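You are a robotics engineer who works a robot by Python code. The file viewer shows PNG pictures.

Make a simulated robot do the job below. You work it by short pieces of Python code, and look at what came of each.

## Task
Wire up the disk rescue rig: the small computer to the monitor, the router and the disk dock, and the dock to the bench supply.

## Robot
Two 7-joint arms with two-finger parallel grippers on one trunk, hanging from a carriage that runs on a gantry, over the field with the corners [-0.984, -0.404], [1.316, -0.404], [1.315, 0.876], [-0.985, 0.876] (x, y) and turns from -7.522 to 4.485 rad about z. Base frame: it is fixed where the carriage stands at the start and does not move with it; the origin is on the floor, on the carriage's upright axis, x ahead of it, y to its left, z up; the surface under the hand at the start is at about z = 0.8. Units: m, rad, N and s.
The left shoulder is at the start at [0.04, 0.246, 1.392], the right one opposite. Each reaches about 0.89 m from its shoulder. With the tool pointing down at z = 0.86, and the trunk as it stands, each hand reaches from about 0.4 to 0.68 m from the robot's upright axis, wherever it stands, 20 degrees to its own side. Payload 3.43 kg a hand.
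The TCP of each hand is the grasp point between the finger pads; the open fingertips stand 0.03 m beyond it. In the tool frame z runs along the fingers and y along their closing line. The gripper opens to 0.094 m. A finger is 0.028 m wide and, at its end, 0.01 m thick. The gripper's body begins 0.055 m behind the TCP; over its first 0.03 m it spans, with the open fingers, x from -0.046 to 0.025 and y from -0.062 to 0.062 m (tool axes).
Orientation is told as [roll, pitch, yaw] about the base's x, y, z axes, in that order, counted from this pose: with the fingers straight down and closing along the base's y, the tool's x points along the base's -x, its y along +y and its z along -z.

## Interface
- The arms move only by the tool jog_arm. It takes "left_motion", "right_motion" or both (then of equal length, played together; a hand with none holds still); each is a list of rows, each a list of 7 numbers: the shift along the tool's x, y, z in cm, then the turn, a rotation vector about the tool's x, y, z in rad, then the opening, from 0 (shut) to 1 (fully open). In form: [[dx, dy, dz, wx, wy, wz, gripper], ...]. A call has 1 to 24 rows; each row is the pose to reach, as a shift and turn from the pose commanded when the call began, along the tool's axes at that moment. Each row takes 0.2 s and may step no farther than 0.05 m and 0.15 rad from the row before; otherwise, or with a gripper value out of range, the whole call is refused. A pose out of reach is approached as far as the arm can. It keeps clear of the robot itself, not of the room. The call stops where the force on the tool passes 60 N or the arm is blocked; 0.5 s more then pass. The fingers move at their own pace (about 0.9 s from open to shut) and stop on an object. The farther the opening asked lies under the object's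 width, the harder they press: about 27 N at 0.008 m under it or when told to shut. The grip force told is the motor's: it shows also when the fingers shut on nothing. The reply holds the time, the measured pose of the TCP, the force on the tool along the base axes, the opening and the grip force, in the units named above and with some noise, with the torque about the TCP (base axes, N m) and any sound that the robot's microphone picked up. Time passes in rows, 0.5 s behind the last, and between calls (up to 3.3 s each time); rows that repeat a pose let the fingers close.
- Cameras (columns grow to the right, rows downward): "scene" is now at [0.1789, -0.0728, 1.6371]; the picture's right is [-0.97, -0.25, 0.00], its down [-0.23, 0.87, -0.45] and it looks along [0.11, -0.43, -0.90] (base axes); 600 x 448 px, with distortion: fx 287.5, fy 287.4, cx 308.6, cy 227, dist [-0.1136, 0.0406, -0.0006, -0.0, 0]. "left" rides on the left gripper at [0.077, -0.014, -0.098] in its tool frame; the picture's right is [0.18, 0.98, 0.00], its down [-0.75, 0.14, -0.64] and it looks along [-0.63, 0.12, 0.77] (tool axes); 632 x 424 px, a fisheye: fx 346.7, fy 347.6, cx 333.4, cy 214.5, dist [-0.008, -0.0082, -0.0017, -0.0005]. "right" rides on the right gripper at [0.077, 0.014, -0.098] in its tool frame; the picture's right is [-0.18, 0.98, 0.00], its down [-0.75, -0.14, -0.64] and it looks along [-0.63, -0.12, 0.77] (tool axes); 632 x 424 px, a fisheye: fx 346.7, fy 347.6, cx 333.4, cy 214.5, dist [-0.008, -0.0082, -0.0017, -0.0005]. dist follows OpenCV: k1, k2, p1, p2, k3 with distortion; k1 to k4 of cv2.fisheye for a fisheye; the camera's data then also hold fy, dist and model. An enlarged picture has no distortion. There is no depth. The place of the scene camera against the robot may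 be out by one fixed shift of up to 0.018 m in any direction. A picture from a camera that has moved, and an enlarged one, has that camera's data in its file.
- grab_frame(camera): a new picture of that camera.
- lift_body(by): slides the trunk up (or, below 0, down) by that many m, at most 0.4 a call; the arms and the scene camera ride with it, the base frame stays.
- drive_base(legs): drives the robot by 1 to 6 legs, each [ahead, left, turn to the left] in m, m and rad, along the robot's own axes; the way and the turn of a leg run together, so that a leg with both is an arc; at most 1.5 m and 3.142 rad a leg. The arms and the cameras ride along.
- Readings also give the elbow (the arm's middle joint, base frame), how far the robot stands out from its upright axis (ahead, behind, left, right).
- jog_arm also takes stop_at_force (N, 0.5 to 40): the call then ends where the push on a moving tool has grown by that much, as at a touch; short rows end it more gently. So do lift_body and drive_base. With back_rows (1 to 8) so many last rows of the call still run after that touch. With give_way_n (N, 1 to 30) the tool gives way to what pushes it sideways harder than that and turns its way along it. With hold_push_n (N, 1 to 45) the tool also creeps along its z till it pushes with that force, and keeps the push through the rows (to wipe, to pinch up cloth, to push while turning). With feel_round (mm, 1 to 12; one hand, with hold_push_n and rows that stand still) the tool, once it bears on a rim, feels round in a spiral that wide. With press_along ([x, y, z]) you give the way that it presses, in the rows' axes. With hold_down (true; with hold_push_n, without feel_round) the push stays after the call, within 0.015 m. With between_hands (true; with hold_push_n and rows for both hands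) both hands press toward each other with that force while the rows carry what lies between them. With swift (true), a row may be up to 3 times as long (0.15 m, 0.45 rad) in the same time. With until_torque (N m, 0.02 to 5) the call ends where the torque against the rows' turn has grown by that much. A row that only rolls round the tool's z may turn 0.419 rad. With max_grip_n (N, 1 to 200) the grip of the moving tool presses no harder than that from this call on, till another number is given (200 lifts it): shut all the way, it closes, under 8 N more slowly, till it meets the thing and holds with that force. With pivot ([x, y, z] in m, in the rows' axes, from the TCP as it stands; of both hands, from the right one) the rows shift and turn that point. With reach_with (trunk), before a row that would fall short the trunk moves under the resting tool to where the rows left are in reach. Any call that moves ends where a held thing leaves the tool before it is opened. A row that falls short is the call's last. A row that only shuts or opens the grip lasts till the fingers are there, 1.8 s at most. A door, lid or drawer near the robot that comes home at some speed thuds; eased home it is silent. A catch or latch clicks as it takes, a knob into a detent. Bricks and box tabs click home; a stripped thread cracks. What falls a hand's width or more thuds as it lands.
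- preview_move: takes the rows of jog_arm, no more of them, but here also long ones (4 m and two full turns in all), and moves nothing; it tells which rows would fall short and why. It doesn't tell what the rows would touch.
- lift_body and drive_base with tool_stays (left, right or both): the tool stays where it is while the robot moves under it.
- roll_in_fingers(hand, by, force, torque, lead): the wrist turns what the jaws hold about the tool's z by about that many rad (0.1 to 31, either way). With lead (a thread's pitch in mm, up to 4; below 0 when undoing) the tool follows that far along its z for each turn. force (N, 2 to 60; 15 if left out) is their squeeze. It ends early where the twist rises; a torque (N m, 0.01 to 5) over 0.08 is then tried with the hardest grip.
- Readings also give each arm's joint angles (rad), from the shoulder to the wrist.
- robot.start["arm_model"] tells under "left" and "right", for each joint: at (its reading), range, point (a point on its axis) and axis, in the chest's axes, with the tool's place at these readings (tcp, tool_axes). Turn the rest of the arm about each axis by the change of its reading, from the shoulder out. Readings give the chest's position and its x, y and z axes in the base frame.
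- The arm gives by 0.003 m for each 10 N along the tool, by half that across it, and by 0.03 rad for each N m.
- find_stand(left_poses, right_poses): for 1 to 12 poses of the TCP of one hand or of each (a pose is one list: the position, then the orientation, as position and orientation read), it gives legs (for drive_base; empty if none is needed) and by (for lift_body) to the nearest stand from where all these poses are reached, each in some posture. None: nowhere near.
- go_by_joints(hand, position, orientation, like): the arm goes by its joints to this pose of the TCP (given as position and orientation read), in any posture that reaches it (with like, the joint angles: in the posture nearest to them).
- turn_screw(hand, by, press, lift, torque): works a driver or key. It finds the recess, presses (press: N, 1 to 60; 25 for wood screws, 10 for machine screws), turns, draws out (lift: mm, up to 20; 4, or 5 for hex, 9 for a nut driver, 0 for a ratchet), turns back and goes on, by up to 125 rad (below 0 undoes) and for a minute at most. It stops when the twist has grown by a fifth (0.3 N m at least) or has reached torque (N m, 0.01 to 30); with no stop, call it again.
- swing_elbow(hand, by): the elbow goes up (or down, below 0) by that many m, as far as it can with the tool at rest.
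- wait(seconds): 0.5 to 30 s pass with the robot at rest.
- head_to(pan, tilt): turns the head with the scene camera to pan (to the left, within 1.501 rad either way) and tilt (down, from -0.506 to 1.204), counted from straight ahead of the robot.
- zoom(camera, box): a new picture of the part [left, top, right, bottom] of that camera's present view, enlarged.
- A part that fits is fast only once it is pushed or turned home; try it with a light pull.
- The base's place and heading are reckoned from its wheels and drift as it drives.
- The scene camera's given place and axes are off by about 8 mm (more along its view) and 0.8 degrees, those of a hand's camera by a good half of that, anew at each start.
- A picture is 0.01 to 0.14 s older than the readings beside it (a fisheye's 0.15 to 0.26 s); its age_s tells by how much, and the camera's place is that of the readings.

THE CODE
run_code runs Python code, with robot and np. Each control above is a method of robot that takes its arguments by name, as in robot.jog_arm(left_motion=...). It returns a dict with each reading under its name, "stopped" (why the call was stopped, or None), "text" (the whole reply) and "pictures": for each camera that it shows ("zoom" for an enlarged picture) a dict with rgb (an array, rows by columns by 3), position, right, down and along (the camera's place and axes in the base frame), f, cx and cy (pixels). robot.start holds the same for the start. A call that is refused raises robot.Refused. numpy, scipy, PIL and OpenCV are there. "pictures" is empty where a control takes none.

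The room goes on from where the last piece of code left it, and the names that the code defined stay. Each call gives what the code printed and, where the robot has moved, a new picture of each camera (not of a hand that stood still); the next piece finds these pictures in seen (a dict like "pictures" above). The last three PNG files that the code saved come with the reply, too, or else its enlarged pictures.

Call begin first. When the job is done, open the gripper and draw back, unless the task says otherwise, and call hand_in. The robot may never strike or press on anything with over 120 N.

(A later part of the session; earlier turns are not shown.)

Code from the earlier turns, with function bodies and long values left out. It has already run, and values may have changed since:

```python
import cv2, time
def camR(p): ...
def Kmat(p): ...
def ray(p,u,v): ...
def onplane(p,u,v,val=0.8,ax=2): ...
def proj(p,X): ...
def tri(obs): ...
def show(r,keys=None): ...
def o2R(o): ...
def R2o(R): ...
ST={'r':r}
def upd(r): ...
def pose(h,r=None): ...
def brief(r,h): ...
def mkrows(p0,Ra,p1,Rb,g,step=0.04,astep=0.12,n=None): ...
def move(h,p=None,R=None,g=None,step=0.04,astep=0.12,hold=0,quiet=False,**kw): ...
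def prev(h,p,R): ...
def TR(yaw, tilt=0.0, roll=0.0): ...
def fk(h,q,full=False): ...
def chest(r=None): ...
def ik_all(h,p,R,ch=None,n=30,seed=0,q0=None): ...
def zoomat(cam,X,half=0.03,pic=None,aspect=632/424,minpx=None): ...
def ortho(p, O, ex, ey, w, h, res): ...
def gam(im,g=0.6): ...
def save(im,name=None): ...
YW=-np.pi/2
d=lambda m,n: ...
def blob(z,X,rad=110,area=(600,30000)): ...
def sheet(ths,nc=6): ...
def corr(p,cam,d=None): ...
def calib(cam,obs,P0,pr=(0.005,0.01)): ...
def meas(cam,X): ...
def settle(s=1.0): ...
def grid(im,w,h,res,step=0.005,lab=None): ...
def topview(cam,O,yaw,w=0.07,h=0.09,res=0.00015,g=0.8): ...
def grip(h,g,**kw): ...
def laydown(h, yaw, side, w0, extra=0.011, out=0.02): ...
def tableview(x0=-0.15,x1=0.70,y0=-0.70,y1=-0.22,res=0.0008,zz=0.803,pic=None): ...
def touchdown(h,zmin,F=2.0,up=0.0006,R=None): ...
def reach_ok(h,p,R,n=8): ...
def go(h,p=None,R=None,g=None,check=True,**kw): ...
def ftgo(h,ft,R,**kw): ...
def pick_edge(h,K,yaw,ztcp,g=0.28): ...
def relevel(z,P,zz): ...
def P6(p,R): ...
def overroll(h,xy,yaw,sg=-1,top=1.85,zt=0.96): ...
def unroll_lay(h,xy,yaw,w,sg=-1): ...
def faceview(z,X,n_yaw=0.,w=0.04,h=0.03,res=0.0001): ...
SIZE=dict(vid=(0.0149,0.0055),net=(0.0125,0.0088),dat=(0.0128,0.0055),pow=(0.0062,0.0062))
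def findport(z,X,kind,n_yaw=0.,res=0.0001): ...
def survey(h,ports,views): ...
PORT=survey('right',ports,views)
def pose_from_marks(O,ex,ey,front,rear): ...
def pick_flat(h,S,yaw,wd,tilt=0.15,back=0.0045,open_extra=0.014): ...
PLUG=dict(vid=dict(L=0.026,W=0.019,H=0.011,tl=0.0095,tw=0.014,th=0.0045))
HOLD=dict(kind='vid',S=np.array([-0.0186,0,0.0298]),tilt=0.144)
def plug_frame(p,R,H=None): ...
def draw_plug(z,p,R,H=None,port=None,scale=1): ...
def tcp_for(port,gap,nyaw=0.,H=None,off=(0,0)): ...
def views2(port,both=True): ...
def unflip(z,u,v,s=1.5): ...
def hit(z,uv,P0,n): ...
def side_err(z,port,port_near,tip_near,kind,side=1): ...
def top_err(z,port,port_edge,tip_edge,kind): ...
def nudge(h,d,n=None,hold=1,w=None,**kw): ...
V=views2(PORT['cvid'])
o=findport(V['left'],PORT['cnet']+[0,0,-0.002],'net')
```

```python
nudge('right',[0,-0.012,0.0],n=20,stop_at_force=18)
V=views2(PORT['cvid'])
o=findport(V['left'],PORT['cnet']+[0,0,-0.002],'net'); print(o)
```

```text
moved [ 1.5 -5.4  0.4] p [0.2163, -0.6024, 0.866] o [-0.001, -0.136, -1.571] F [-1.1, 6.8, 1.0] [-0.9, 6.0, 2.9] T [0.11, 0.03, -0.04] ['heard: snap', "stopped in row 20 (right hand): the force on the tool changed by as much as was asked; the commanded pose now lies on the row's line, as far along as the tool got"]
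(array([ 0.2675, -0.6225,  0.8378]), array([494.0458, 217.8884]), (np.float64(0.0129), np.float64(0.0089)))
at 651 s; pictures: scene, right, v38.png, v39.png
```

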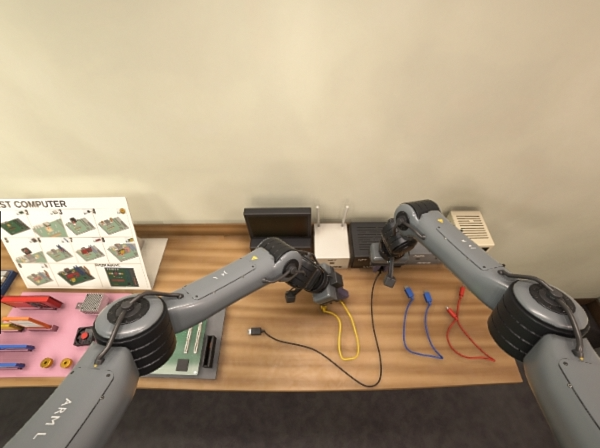

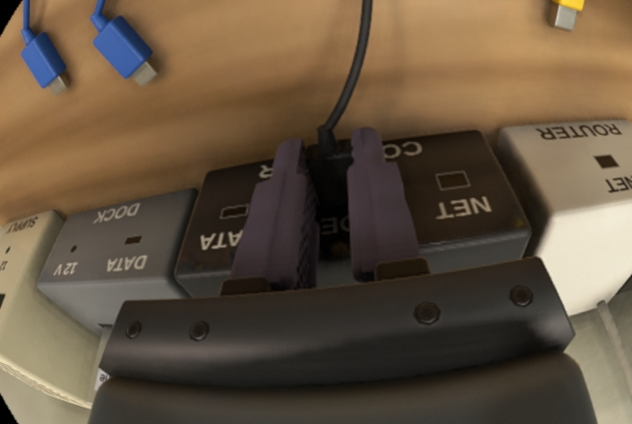

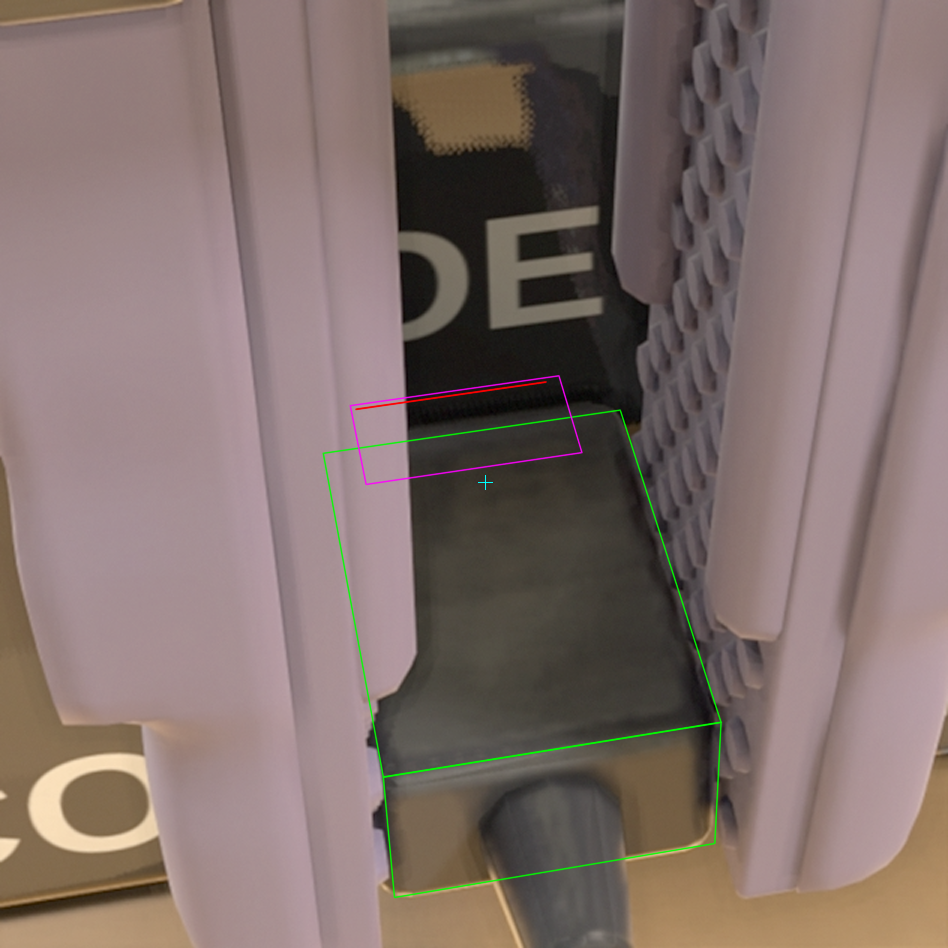

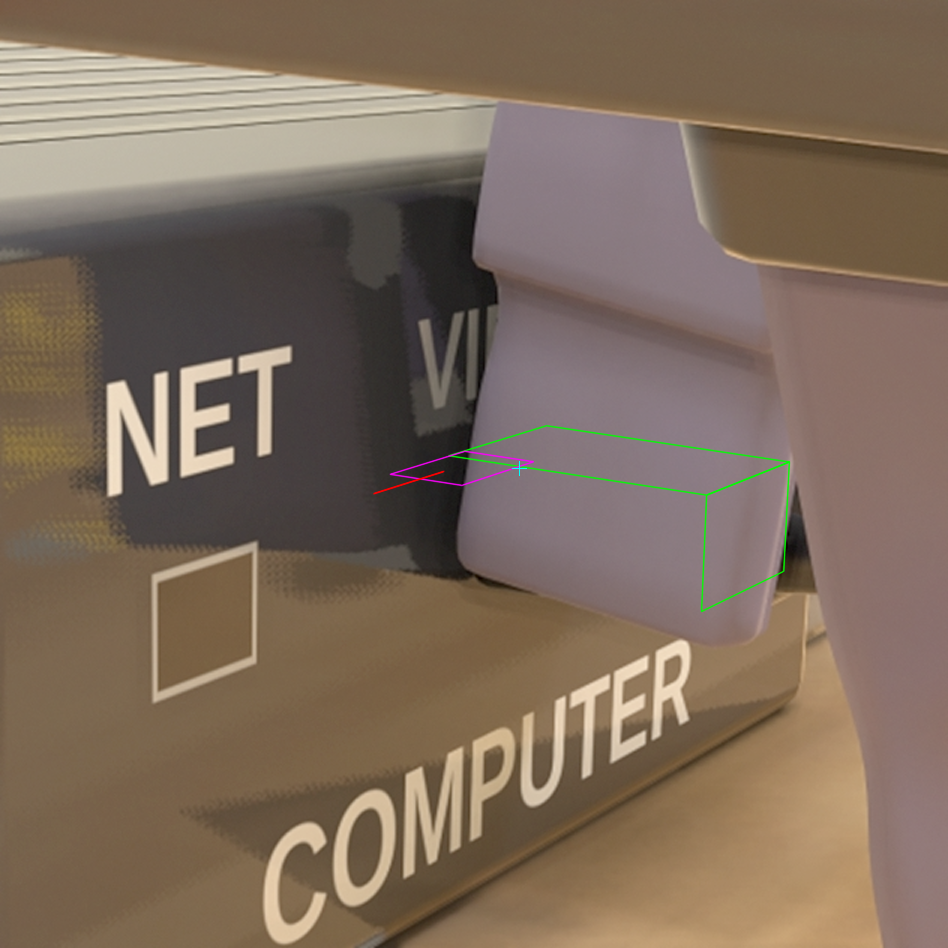

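```python
nudge('right',[0,0.002,0.0],n=4)
nudge('right',[0,0.004,0.0],n=16,stop_at_force=3)
```

```text
moved [-0.1  0.   0. ] p [0.2162, -0.6024, 0.866] o [0.003, -0.138, -1.569] F [-0.8, 2.1, -0.4] [-1.1, 2.7, -0.9] T [0.1, -0.02, 0.0] []
moved [ 0.   0.1 -0.1] p [0.2162, -0.6023, 0.8659] o [0.0, -0.141, -1.571] F [0.3, -0.8, -3.8] [0.4, -1.6, -3.2] T [0.07, -0.01, -0.01] ["stopped in row 6 (right hand): the force on the tool changed by as much as was asked; the commanded pose now lies on the row's line, as far along as the tool got"]
at 656 s; pictures: scene
```

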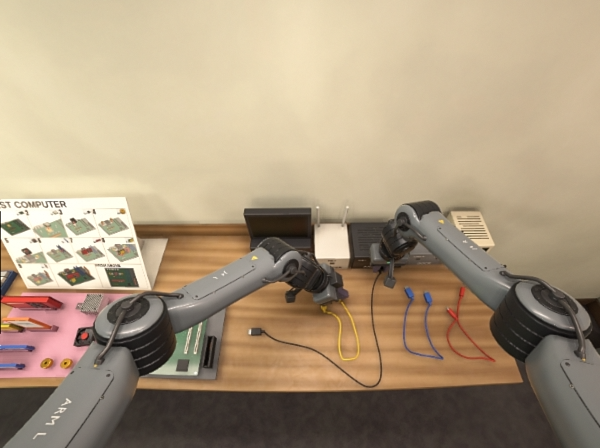

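```python
nudge('right',[0,0.0015,-0.0008],n=4)
nudge('right',[0,-0.008,0],n=12,stop_at_force=12)
def release(h,g,lift=0.04):
    F=np.array(settle(0.5)[h+'_contact_force'])
    if np.linalg.norm(F)>2.5: nudge(h,F/2500*np.array([0.6,1,0.6]),n=2)
    grip(h,g); p,R=pose(h)
    go(h,p+np.array([0,0.004,0.02]),R,step=0.004); go(h,p+np.array([0,0.012,lift]),R,step=0.01)
release('right',0.032/0.094)
for cam in ('right','left'):
    z=corr(zoomat(cam,PORT['cvid']+[0,0.012,0]),cam); save(gam(z['rgb'],0.6)[::-1,::-1])
```

```text
moved [0.1 0.  0. ] p [0.2163, -0.6023, 0.8659] o [-0.001, -0.142, -1.573] F [-2.1, 0.5, 0.0] [-2.9, 0.3, 0.9] T [0.02, 0.07, -0.06] []
moved [-0.1 -0.1  0.1] p [0.2162, -0.6024, 0.866] o [0.004, -0.138, -1.57] F [-2.2, 4.1, 0.1] [-0.6, 4.9, 1.1] T [0.06, 0.0, -0.03] ["stopped in row 11 (right hand): the force on the tool changed by as much as was asked; the commanded pose now lies on the row's line, as far along as the tool got"]
moved [-0.1  0.  -0.1] p [0.2161, -0.6024, 0.8659] o [0.006, -0.14, -1.568] F [0.7, 1.7, 1.6] [0.9, 2.1, 0.0] T [0.06, 0.0, 0.03] []
t=664.7 right p=[0.2139, -0.6024, 0.8652] o=[0.003, -0.14, -1.577] F=[-0.6, 0.0, 0.3] T=[0.03, 0.01, 0.0] w=0.0318 gf=0.0 stopped=None
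at 670 s; pictures: scene, right, v40.png, v41.png
```

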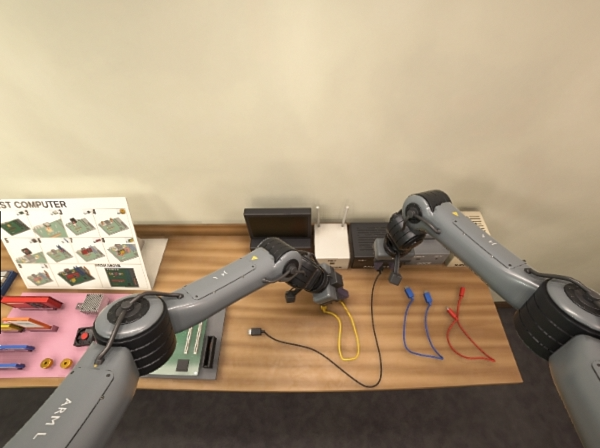

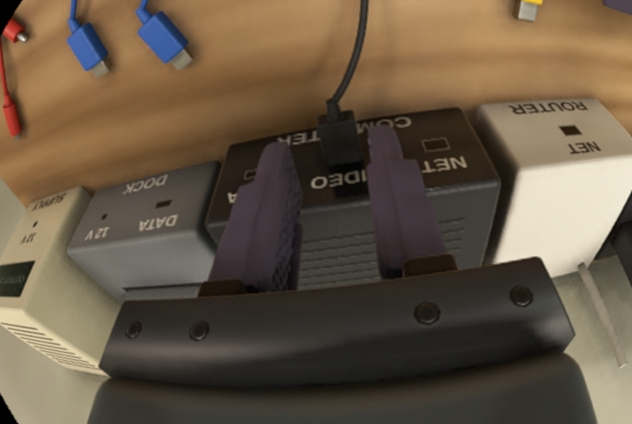

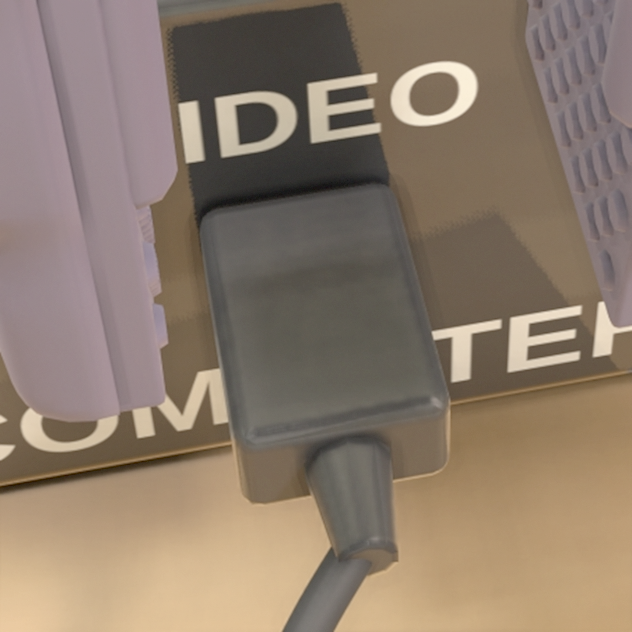

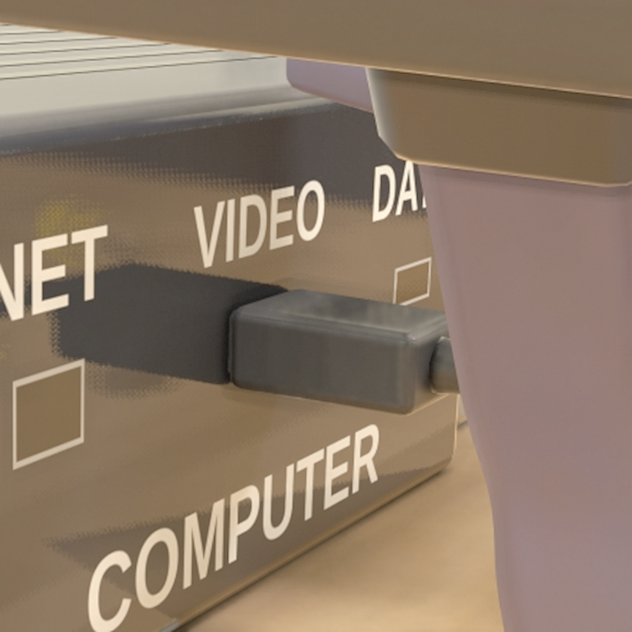

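```python
go('left',[0.42,-0.49,0.93],TR(-np.pi+0.1,0.6),step=0.02)
go('left',[0.72,-0.40,1.05],TR(-2.2,0.5))
go('right',[0.25,-0.53,0.95],TR(YW,0.25),g=1.0)
r=upd(robot.drive_base(legs=[[0.03,0.17,0]])); r=settle(); print(r['robot x, y, heading'],r['chest position']); brief(r,'right'); brief(r,'left')
PORT.update(survey('right',dict(rout=(np.array([0.358,-0.624,0.841]),'net')),[([0.358,-0.575,0.87],TR(YW,0.45)),([0.358,-0.57,0.90],TR(YW,0.1)),([0.38,-0.57,0.875],TR(YW-0.55,0.3)),([0.335,-0.57,0.875],TR(YW+0.55,0.3))]))
PORT.update(survey('right',dict(mon=(np.array([0.515,-0.665,0.841]),'vid')),[([0.50,-0.58,0.87],TR(YW+0.2,0.4)),([0.515,-0.61,0.865],TR(YW,0.45)),([0.515,-0.60,0.90],TR(YW,0.2)),([0.54,-0.605,0.87],TR(YW-0.5,0.35)),([0.495,-0.60,0.87],TR(YW+0.5,0.35)),([0.515,-0.61,0.868],TR(YW,0.2))]))
z=corr(zoomat('right',PORT['mon'],half=0.1),'right')
save(grid(gam(ortho(z,[PORT['mon'][0],PORT['mon'][1],0.8],[-1,0,0],[0,-1,0],0.2,0.05,0.0002)),0.2,0.05,0.0002,step=0.01))
s=robot.grab_frame(camera='scene')['pictures']['scene']; save(s['rgb'])
```

```text
[0.6012, -0.0016, -1.577] [0.6034, -0.002, 1.3491]
t=680.3 right p=[0.4177, -0.5593, 0.9488] o=[-0.003, -0.251, -1.571] F=[0.9, 0.0, -0.8] T=[-0.01, 0.0, 0.01] w=0.0939 gf=0.1 stopped=None
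t=680.3 left p=[0.8881, -0.4267, 1.0497] o=[0.003, -0.503, -2.199] F=[0.1, 0.9, 0.2] T=[-0.06, -0.02, -0.01] w=0.0001 gf=10.4 stopped=None
rout [ 0.3594 -0.623   0.841 ] 4 [-6.9  9.2  8.8 -2.2  0.3 -2.1 -1.6 -5.5]
mon [ 0.5159 -0.6615  0.8422] 6 [ 4.2 -4.6 -3.2  1.1  1.9 -3.3  3.6  0.5  2.2 -0.6 -8.   7.6]
at 705 s; pictures: scene, right, left, v42.png, v43.png
```

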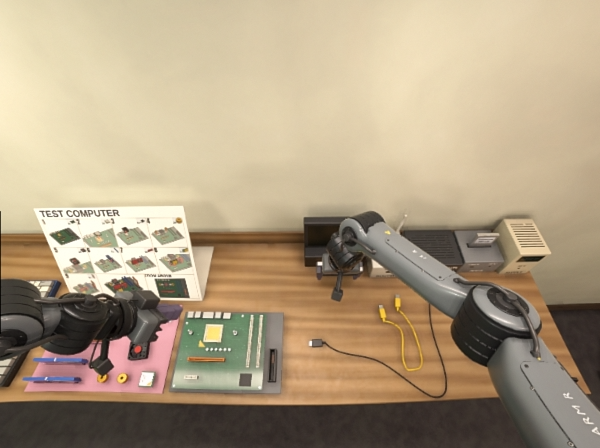

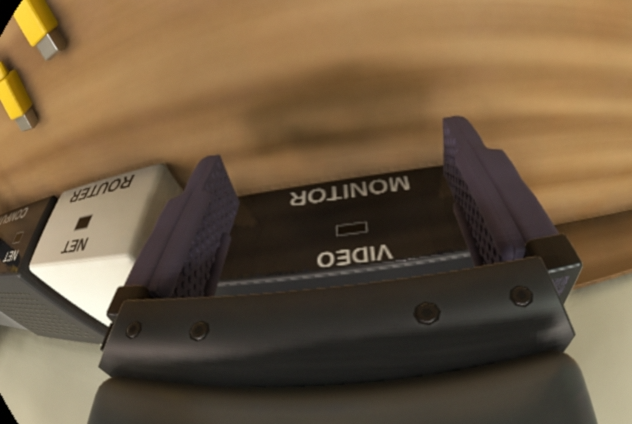

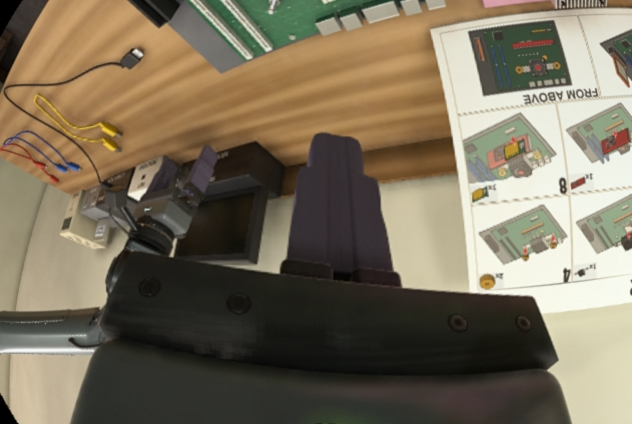

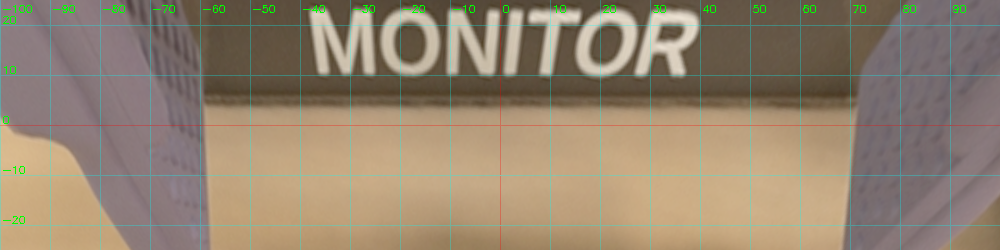

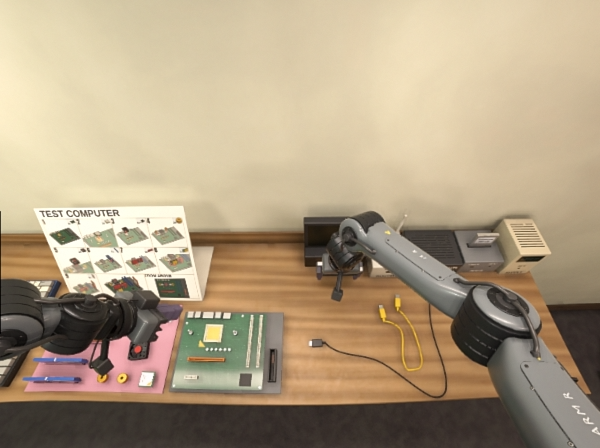

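```python
print('poster corner',onplane(s,201,300,0.8),'k2',onplane(s,316,343,0.806),onplane(s,308,343,0.806),onplane(s,326,344,0.806))
go('right',[0.53,-0.52,0.90],TR(-0.9,0.2),g=0.45)
O=onplane(s,316,343,0.811); O[1]+=0.008
go('right',[O[0]-0.006,O[1],0.87],TR(-0.05,0.15),quiet=False)
z,ex,ey=topview('right',O,-0.05,w=0.07,h=0.07,res=0.0001,g=0.6)
```

```text
poster corner [ 0.9221 -0.5633  0.8   ] k2 [ 0.5816 -0.4402  0.806 ] [ 0.6032 -0.4403  0.806 ] [ 0.5547 -0.4373  0.806 ]
t=710.6 right p=[0.5743, -0.4326, 0.8719] o=[0.003, -0.154, -0.056] F=[0.6, 1.0, -0.6] T=[0.02, 0.02, 0.02] w=0.0422 gf=0.1 stopped=None
at 711 s; pictures: scene, right, v44.png
```

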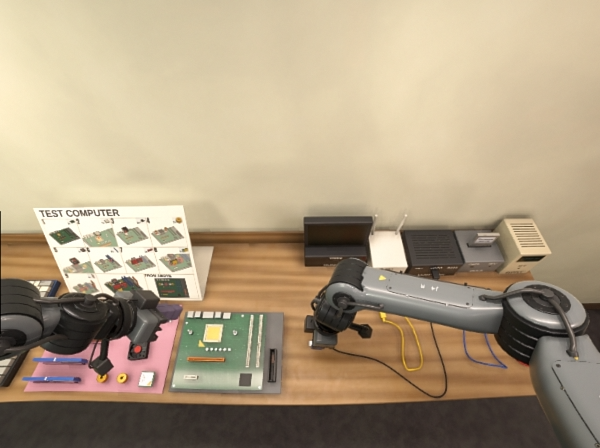

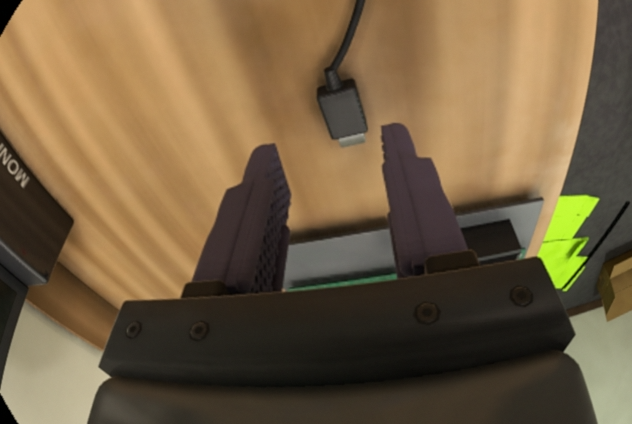

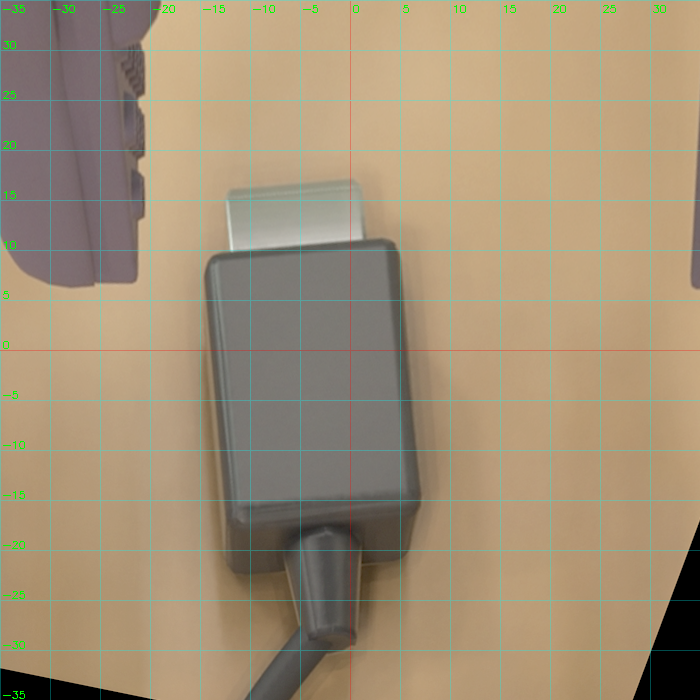

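```python
S,yw=pose_from_marks(O,ex,ey,(-4.9,10.4),(-2.7,-15.7)); print(S,yw)
r=pick_flat('right',S,yw,0.019,tilt=0.2)
def cam_tool(z):
    # tool pose as implied by the (uncorrected) picture pose
    C=camR(z); U,_,Vt=np.linalg.svd(C); C=U@Vt; R=C@CT.T; return np.array(z['position'])-R@CP,R
f0=robot.start['pictures']['right']; R_=o2R(robot.start['right_orientation']); CT=R_.T@camR(f0); CP=R_.T@(f0['position']-np.array(robot.start['right_position'])); print(CP)
CP=np.array([0.077,0.014,-0.098])
def set_hold(kind,S,zax):
    zr=zoomat('right',[S[0],S[1],zax]); p,R=cam_tool(zr); p2,R2=pose('right')
    s=R.T@(np.array([S[0],S[1],zax])-p); print('shoulder in tool',s,R2.T@(np.array([S[0],S[1],zax])-p2))
    s[1]=0.0; HOLD.update(kind=kind,S=s,tilt=float(-R2o(R2)[1])); print(HOLD)
    save(draw_plug(corr(zr,'right'),p,R,scale=1.5)[::-1,::-1])
set_hold('vid',S,0.8055)
p,R=pose('right')
go('right',p+[0,0,0.03],R,step=0.01)
go('right',[0.56,-0.50,0.91],TR(-0.7,0.2),step=0.015)
T,R=tcp_for(PORT['mon']+[0,0,-0.001],0.012)
go('right',T+[0.005,0.02,0.025],R,step=0.012)
go('right',T,R,step=0.005,quiet=False); print(T)
```

```text
[ 0.5924 -0.4266  0.811 ] 0.03409240471509915
t=714.7 right p=[0.5673, -0.427, 0.8453] o=[0.0, -0.203, 0.034] F=[-1.0, 0.1, -0.8] T=[-0.04, 0.03, -0.01] w=0.0336 gf=0.0 stopped=None
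err [ 0.0008 -0.0005  0.0004]
touch True 0.8325 t=719.2 right p=[0.5684, -0.4275, 0.8325] o=[-0.001, -0.202, 0.037] F=[-0.5, -0.2, -0.1] T=[-0.01, -0.02, 0.04] w=0.0336 gf=0.2 stopped=None
T [ 0.5681 -0.4275  0.8327]
t=721.0 right p=[0.5684, -0.4275, 0.8325] o=[-0.001, -0.202, 0.037] F=[-0.1, 0.5, 1.2] T=[-0.04, -0.05, -0.01] w=0.019 gf=27.2 stopped=None
[ 0.0772  0.0146 -0.0959]
shoulder in tool [-0.0171 -0.0005  0.0311] [-0.0181 -0.      0.0313]
{'kind': 'vid', 'S': array([-0.0171,  0.    ,  0.0311]), 'tilt': 0.20199999999999996}
t=731.8 right p=[0.5158, -0.6162, 0.8671] o=[0.0, -0.201, -1.575] F=[0.7, 0.5, 0.5] T=[-0.01, -0.01, 0.04] w=0.0189 gf=26.8 stopped=None
[ 0.5159 -0.6171  0.8682]
at 732 s; pictures: scene, right, v45.png
```

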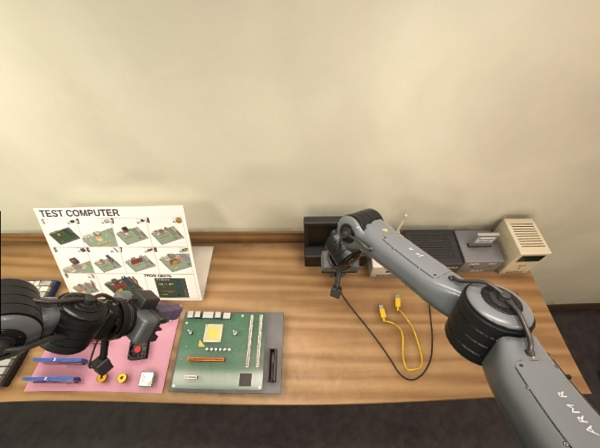

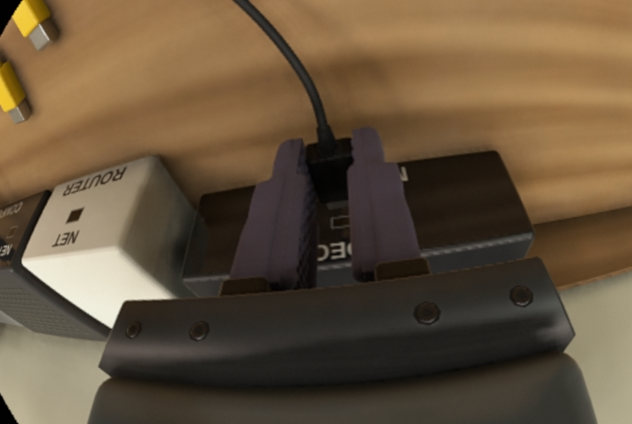

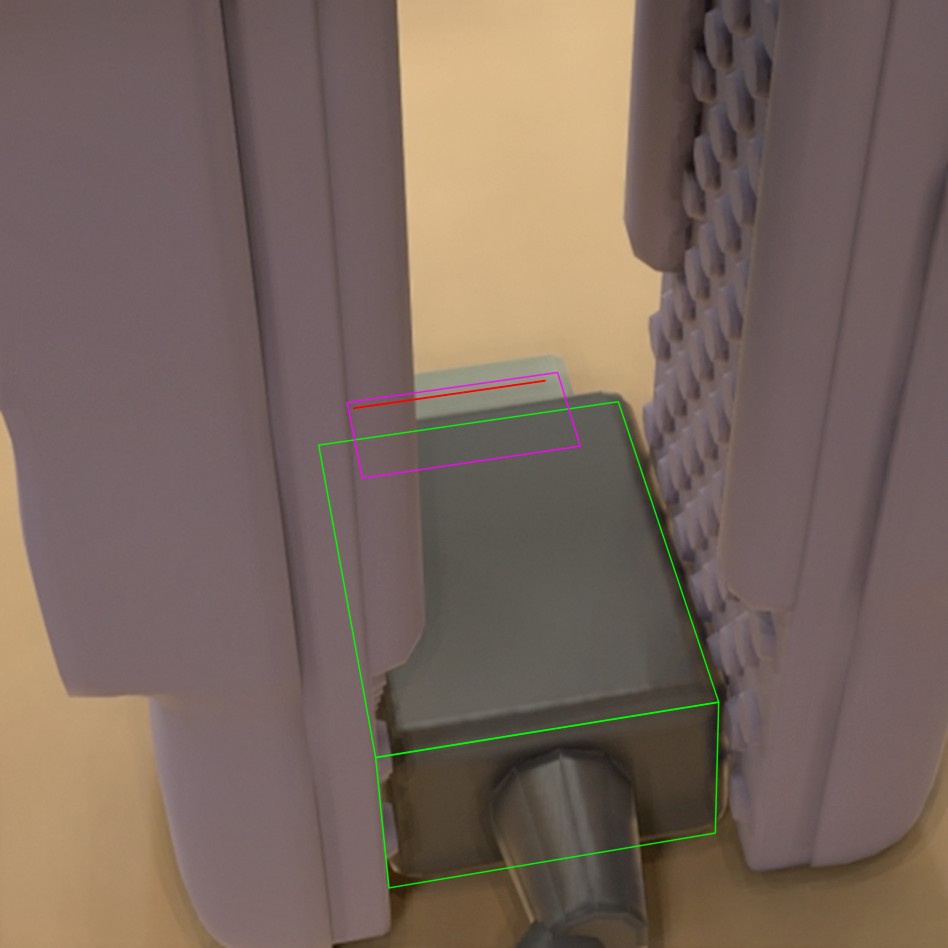

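```python
HOLD['S']=np.array([-0.0178,0,0.0306])
def views2(port,both=True):
    out={}
    z=zoomat('right',(plug_frame(*pose('right'))[0]+np.array(port))/2); p,R=cam_tool(z); ST['tool']=(p,R)
    S,a,l,u=plug_frame(p,R)
    for cam in (('right','left') if both else ('right',)):
        z=corr(z if cam=='right' else zoomat(cam,(S+np.array(port))/2),cam); out[cam]=z
        im=draw_plug(z,p,R,scale=1.5) if cam=='right' else cv2.resize(gam(z['rgb'],0.6),None,fx=1.5,fy=1.5,interpolation=cv2.INTER_CUBIC)
        q=(proj(z,port)[0]+0.5)*1.5-0.5
        if cam=='right': cv2.drawMarker(im,tuple(int(round(x)) for x in q),(0,255,255),cv2.MARKER_CROSS,14,1)
        save(im[::-1,::-1])
    return out
def sidecam(port,dx=0.13,dy=0.105):
    P=np.array([port[0]+dx,port[1]+dy,0.868]); R=TR(-np.pi+0.02,0.6)
    go('left',P+[0.04,0.03,0.07],R,step=0.025,g=0.0); go('left',P,R,step=0.012,quiet=False); print(ST['r']['left_elbow'])
sidecam(PORT['mon'])
V=views2(PORT['mon'])
```

```text
t=738.5 left p=[0.6452, -0.5567, 0.8703] o=[-0.001, -0.599, -3.123] F=[-0.4, 0.7, 1.2] T=[0.0, 0.02, -0.02] w=0.0001 gf=10.5 stopped=None
[0.9457, -0.3331, 1.201]
at 738 s; pictures: scene, left, v46.png, v47.png
```

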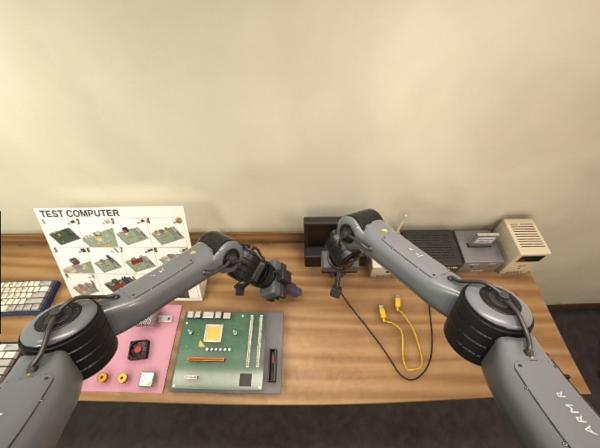

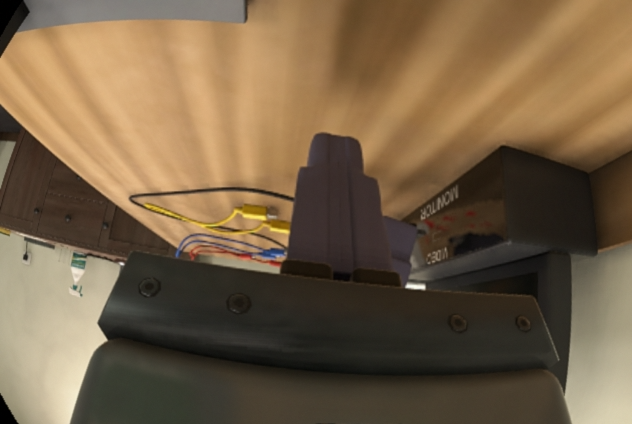

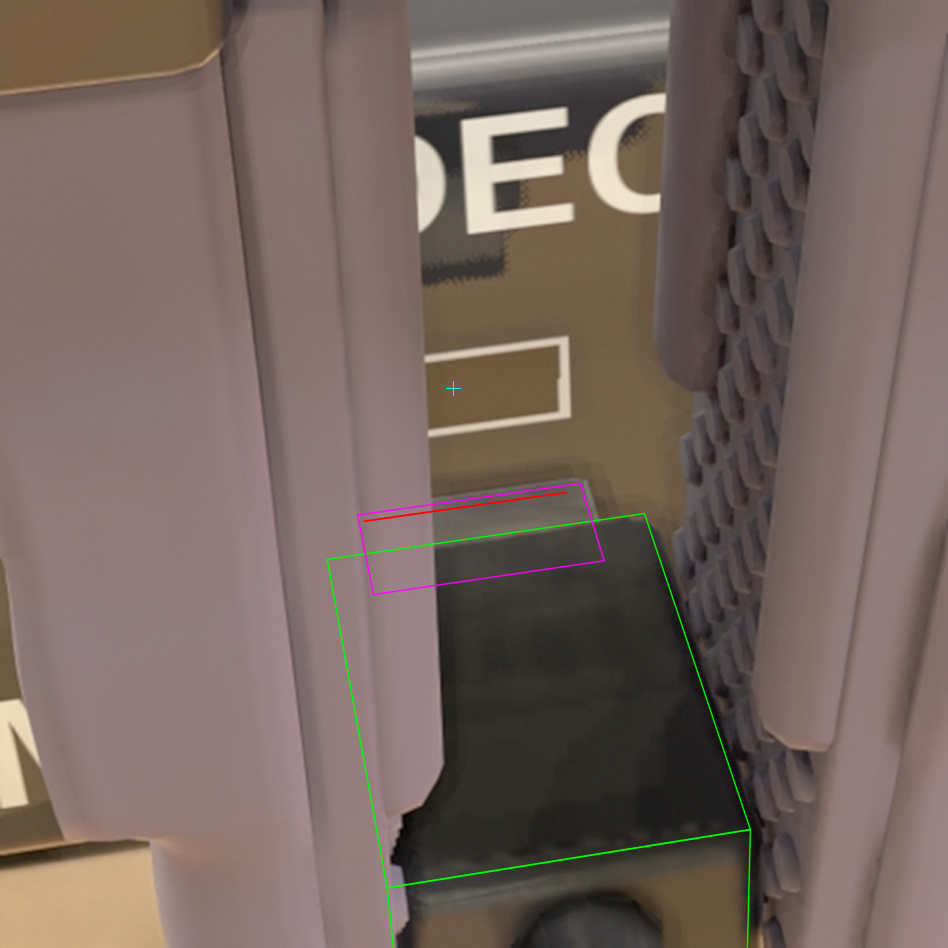

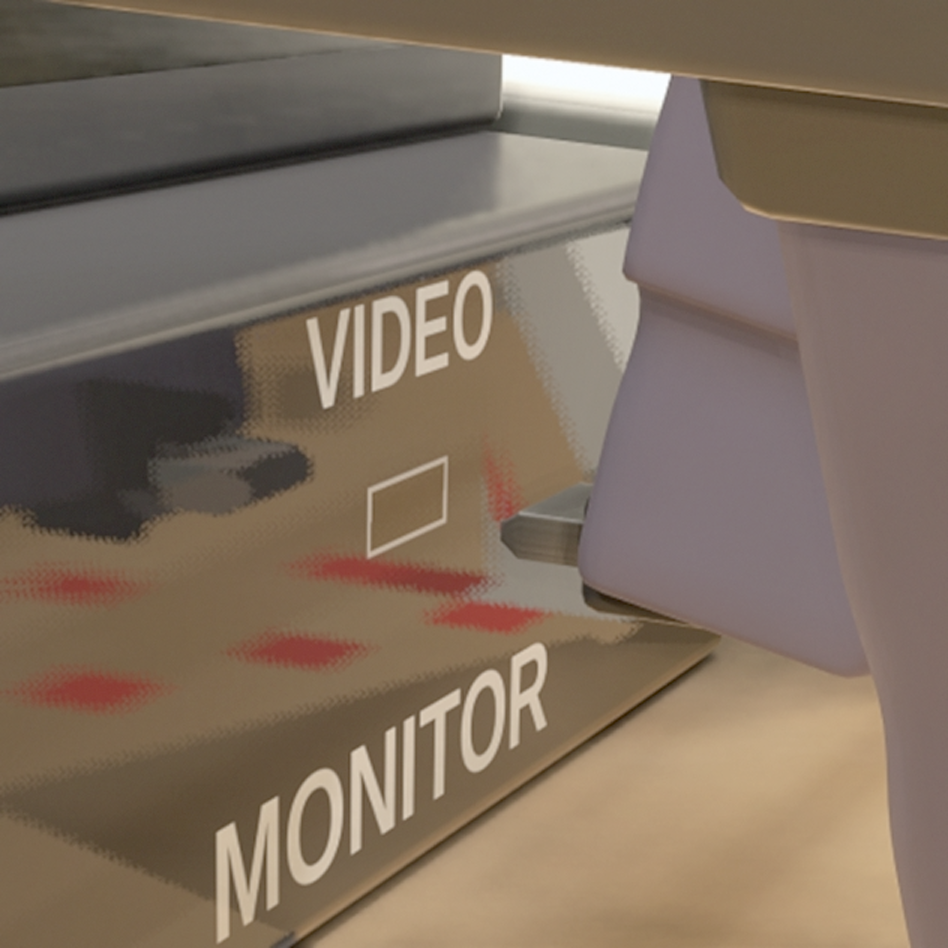

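```python
def errs(port,kind,pn=None,tn=None,pe=None,te=None,side=1):
    p,R=ST['tool']; S,a,l,u=plug_frame(p,R); m=PLUG[kind]; gap=dz=dl=None
    if pn:
        z=V['left']; A=hit(z,pn,port+side*l*(SIZE[kind][0]/2+0.0004),l); B=hit(z,tn,S+side*l*(m['tw']/2-0.0005),l)
        gap=(A-B)@a; dz=(B-A)[2]; print('side: gap %.1f, tip above %.1f'%(gap*1000,dz*1000))
    if pe:
        z=V['right']; A=hit(z,pe,port,a)+l*SIZE[kind][0]/2; B=hit(z,te,S+u*m['th']/2,u)+l*m['tw']/2; Mt=S+a*m['tl']
        dl=(B-A)@l; print('top: tip left %.2f; by model: gap %.1f above %.1f left %.1f'%(dl*1000,(A-Mt)@a*1000,(Mt-A)[2]*1000,(Mt-A)@l*1000))
    return gap,dz,dl,a,l
gap,dz,dl,a,l=errs(PORT['mon'],'vid',(369,524),(502,536),(559,378),(590,495))
nudge('right',a*(gap-0.003)-l*dl-np.array([0,0,dz]))
V=views2(PORT['mon'])
```

```text
side: gap 12.8, tip above 0.6
top: tip left 0.23; by model: gap 10.8 above -0.8 left 0.6
moved [ 1.6 -7.7  0.6] p [0.5172, -0.6268, 0.8667] o [0.0, -0.201, -1.575] F [-0.9, 0.9, 0.5] [0.5, -0.7, 0.3] T [0.0, -0.02, -0.02] []
at 742 s; pictures: scene, right, v48.png, v49.png
```

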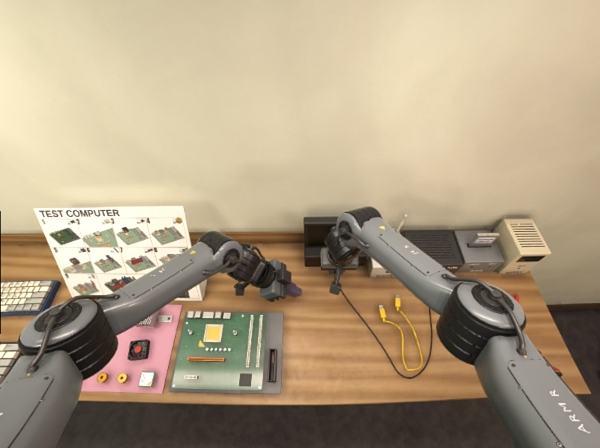

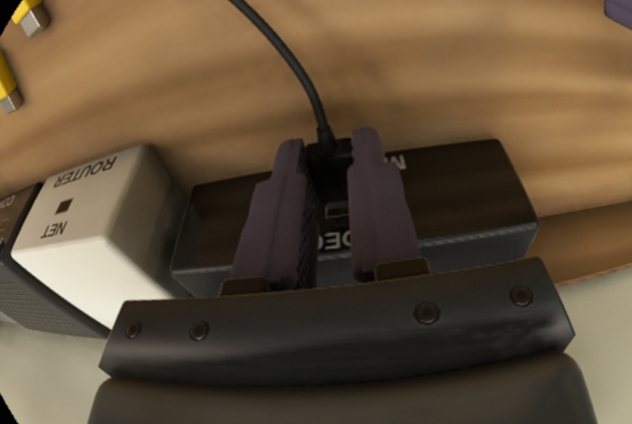

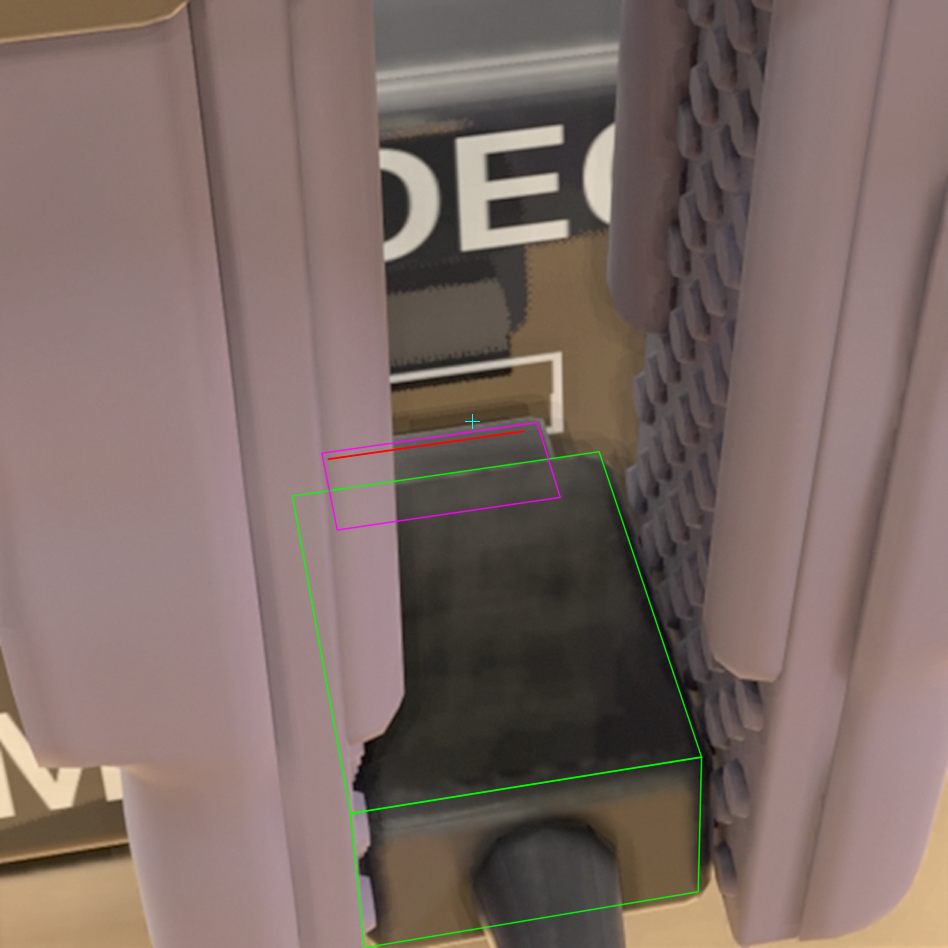

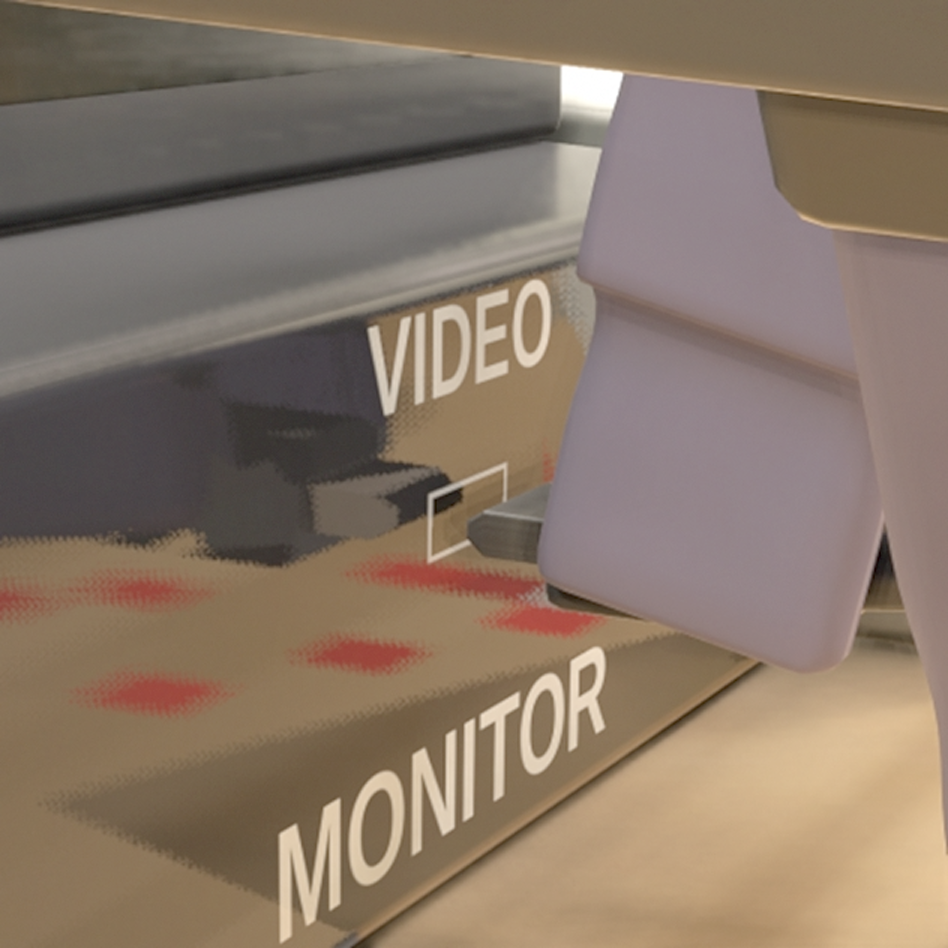

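```python
gap,dz,dl,a,l=errs(PORT['mon'],'vid',(430,529),(468,534),(552,393),(547,432))
nudge('right',a*(gap-0.002)-l*dl*0.8-np.array([0,0,dz]),n=4)
nudge('right',a*0.007,n=14,stop_at_force=4)
V=views2(PORT['mon'])
```

```text
side: gap 4.7, tip above 0.6
top: tip left 0.55; by model: gap 0.2 above -2.7 left 1.0
moved [ 0.6 -3.9 -0.3] p [0.5178, -0.6307, 0.8664] o [0.0, -0.201, -1.575] F [0.4, -0.9, -0.3] [-1.0, 0.6, 0.1] T [0.04, 0.0, -0.02] []
moved [-1.5 -0.8 -0.4] p [0.5163, -0.6315, 0.866] o [0.0, -0.201, -1.575] F [-1.1, -0.1, 0.0] [-0.4, -0.1, 0.9] T [-0.05, 0.01, -0.01] ["stopped in row 4 (right hand): the force on the tool changed by as much as was asked; the commanded pose now lies on the row's line, as far along as the tool got"]
at 746 s; pictures: scene, right, v50.png, v51.png
```

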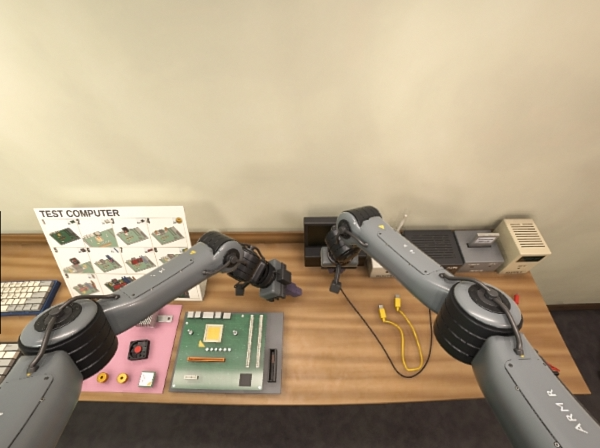

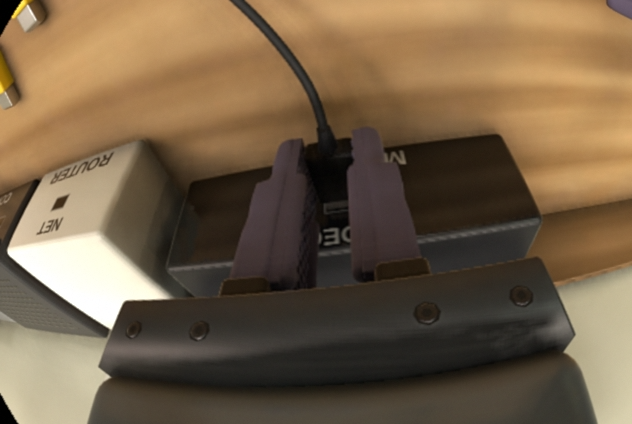

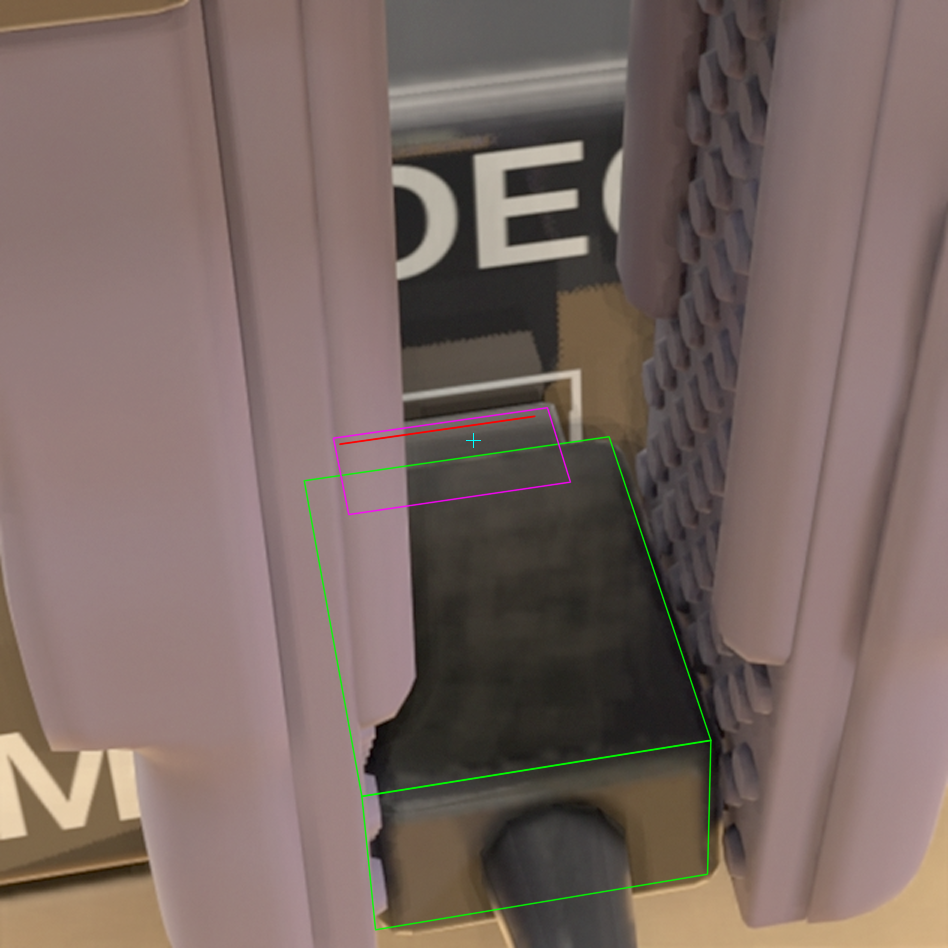

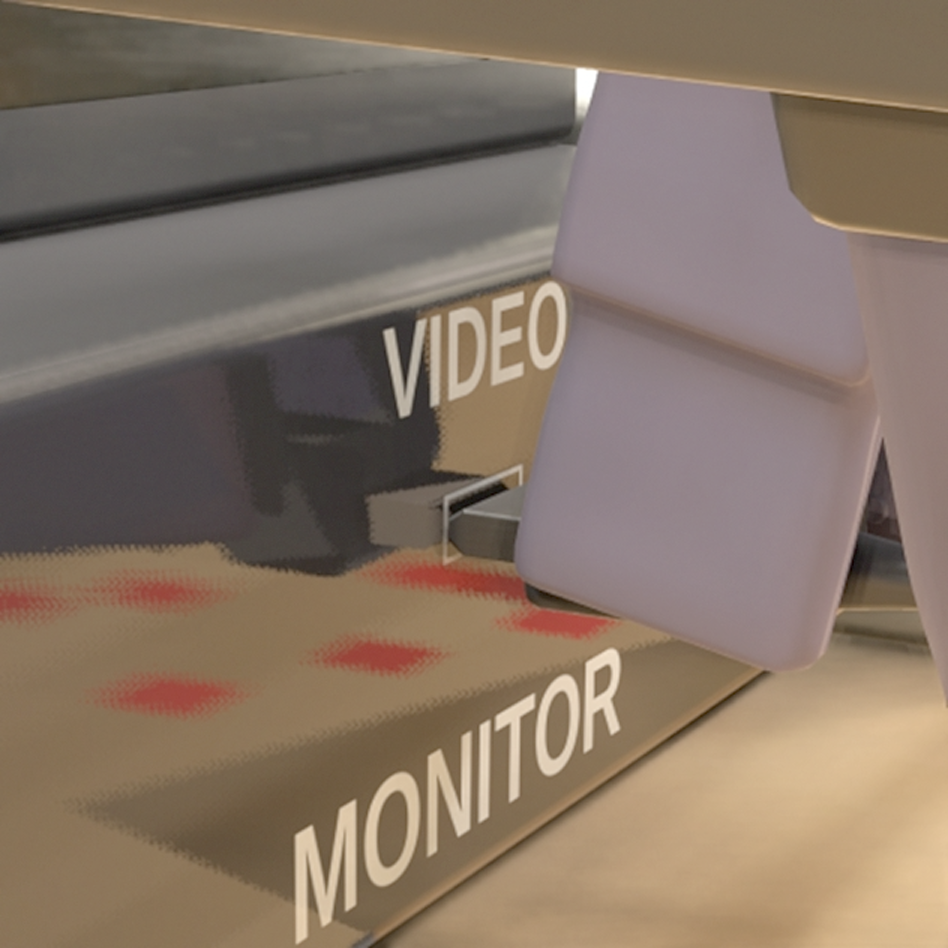

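```python
gap,dz,dl,a,l=errs(PORT['mon'],'vid',(446,531),(449,532),(572,409),(559,420))
nudge('right',-l*0.0009,n=2)
nudge('right',a*0.006,n=14,stop_at_force=4)
V=views2(PORT['mon'])
```

```text
side: gap 0.5, tip above 0.1
top: tip left 0.42; by model: gap -3.4 above -3.0 left 0.9
moved [-1.  -0.1 -0.1] p [0.5153, -0.6316, 0.8659] o [0.0, -0.203, -1.575] F [0.7, 1.1, 2.2] [0.6, 1.2, 3.2] T [-0.03, -0.03, 0.01] []
moved [-0.3 -1.5  1.2] p [0.515, -0.6331, 0.8671] o [0.001, -0.2, -1.575] F [-0.5, 1.9, 1.3] [-0.4, 4.6, 4.3] T [-0.05, -0.01, 0.0] ["stopped in row 11 (right hand): the force on the tool changed by as much as was asked; the commanded pose now lies on the row's line, as far along as the tool got"]
at 751 s; pictures: scene, v52.png, v53.png
```

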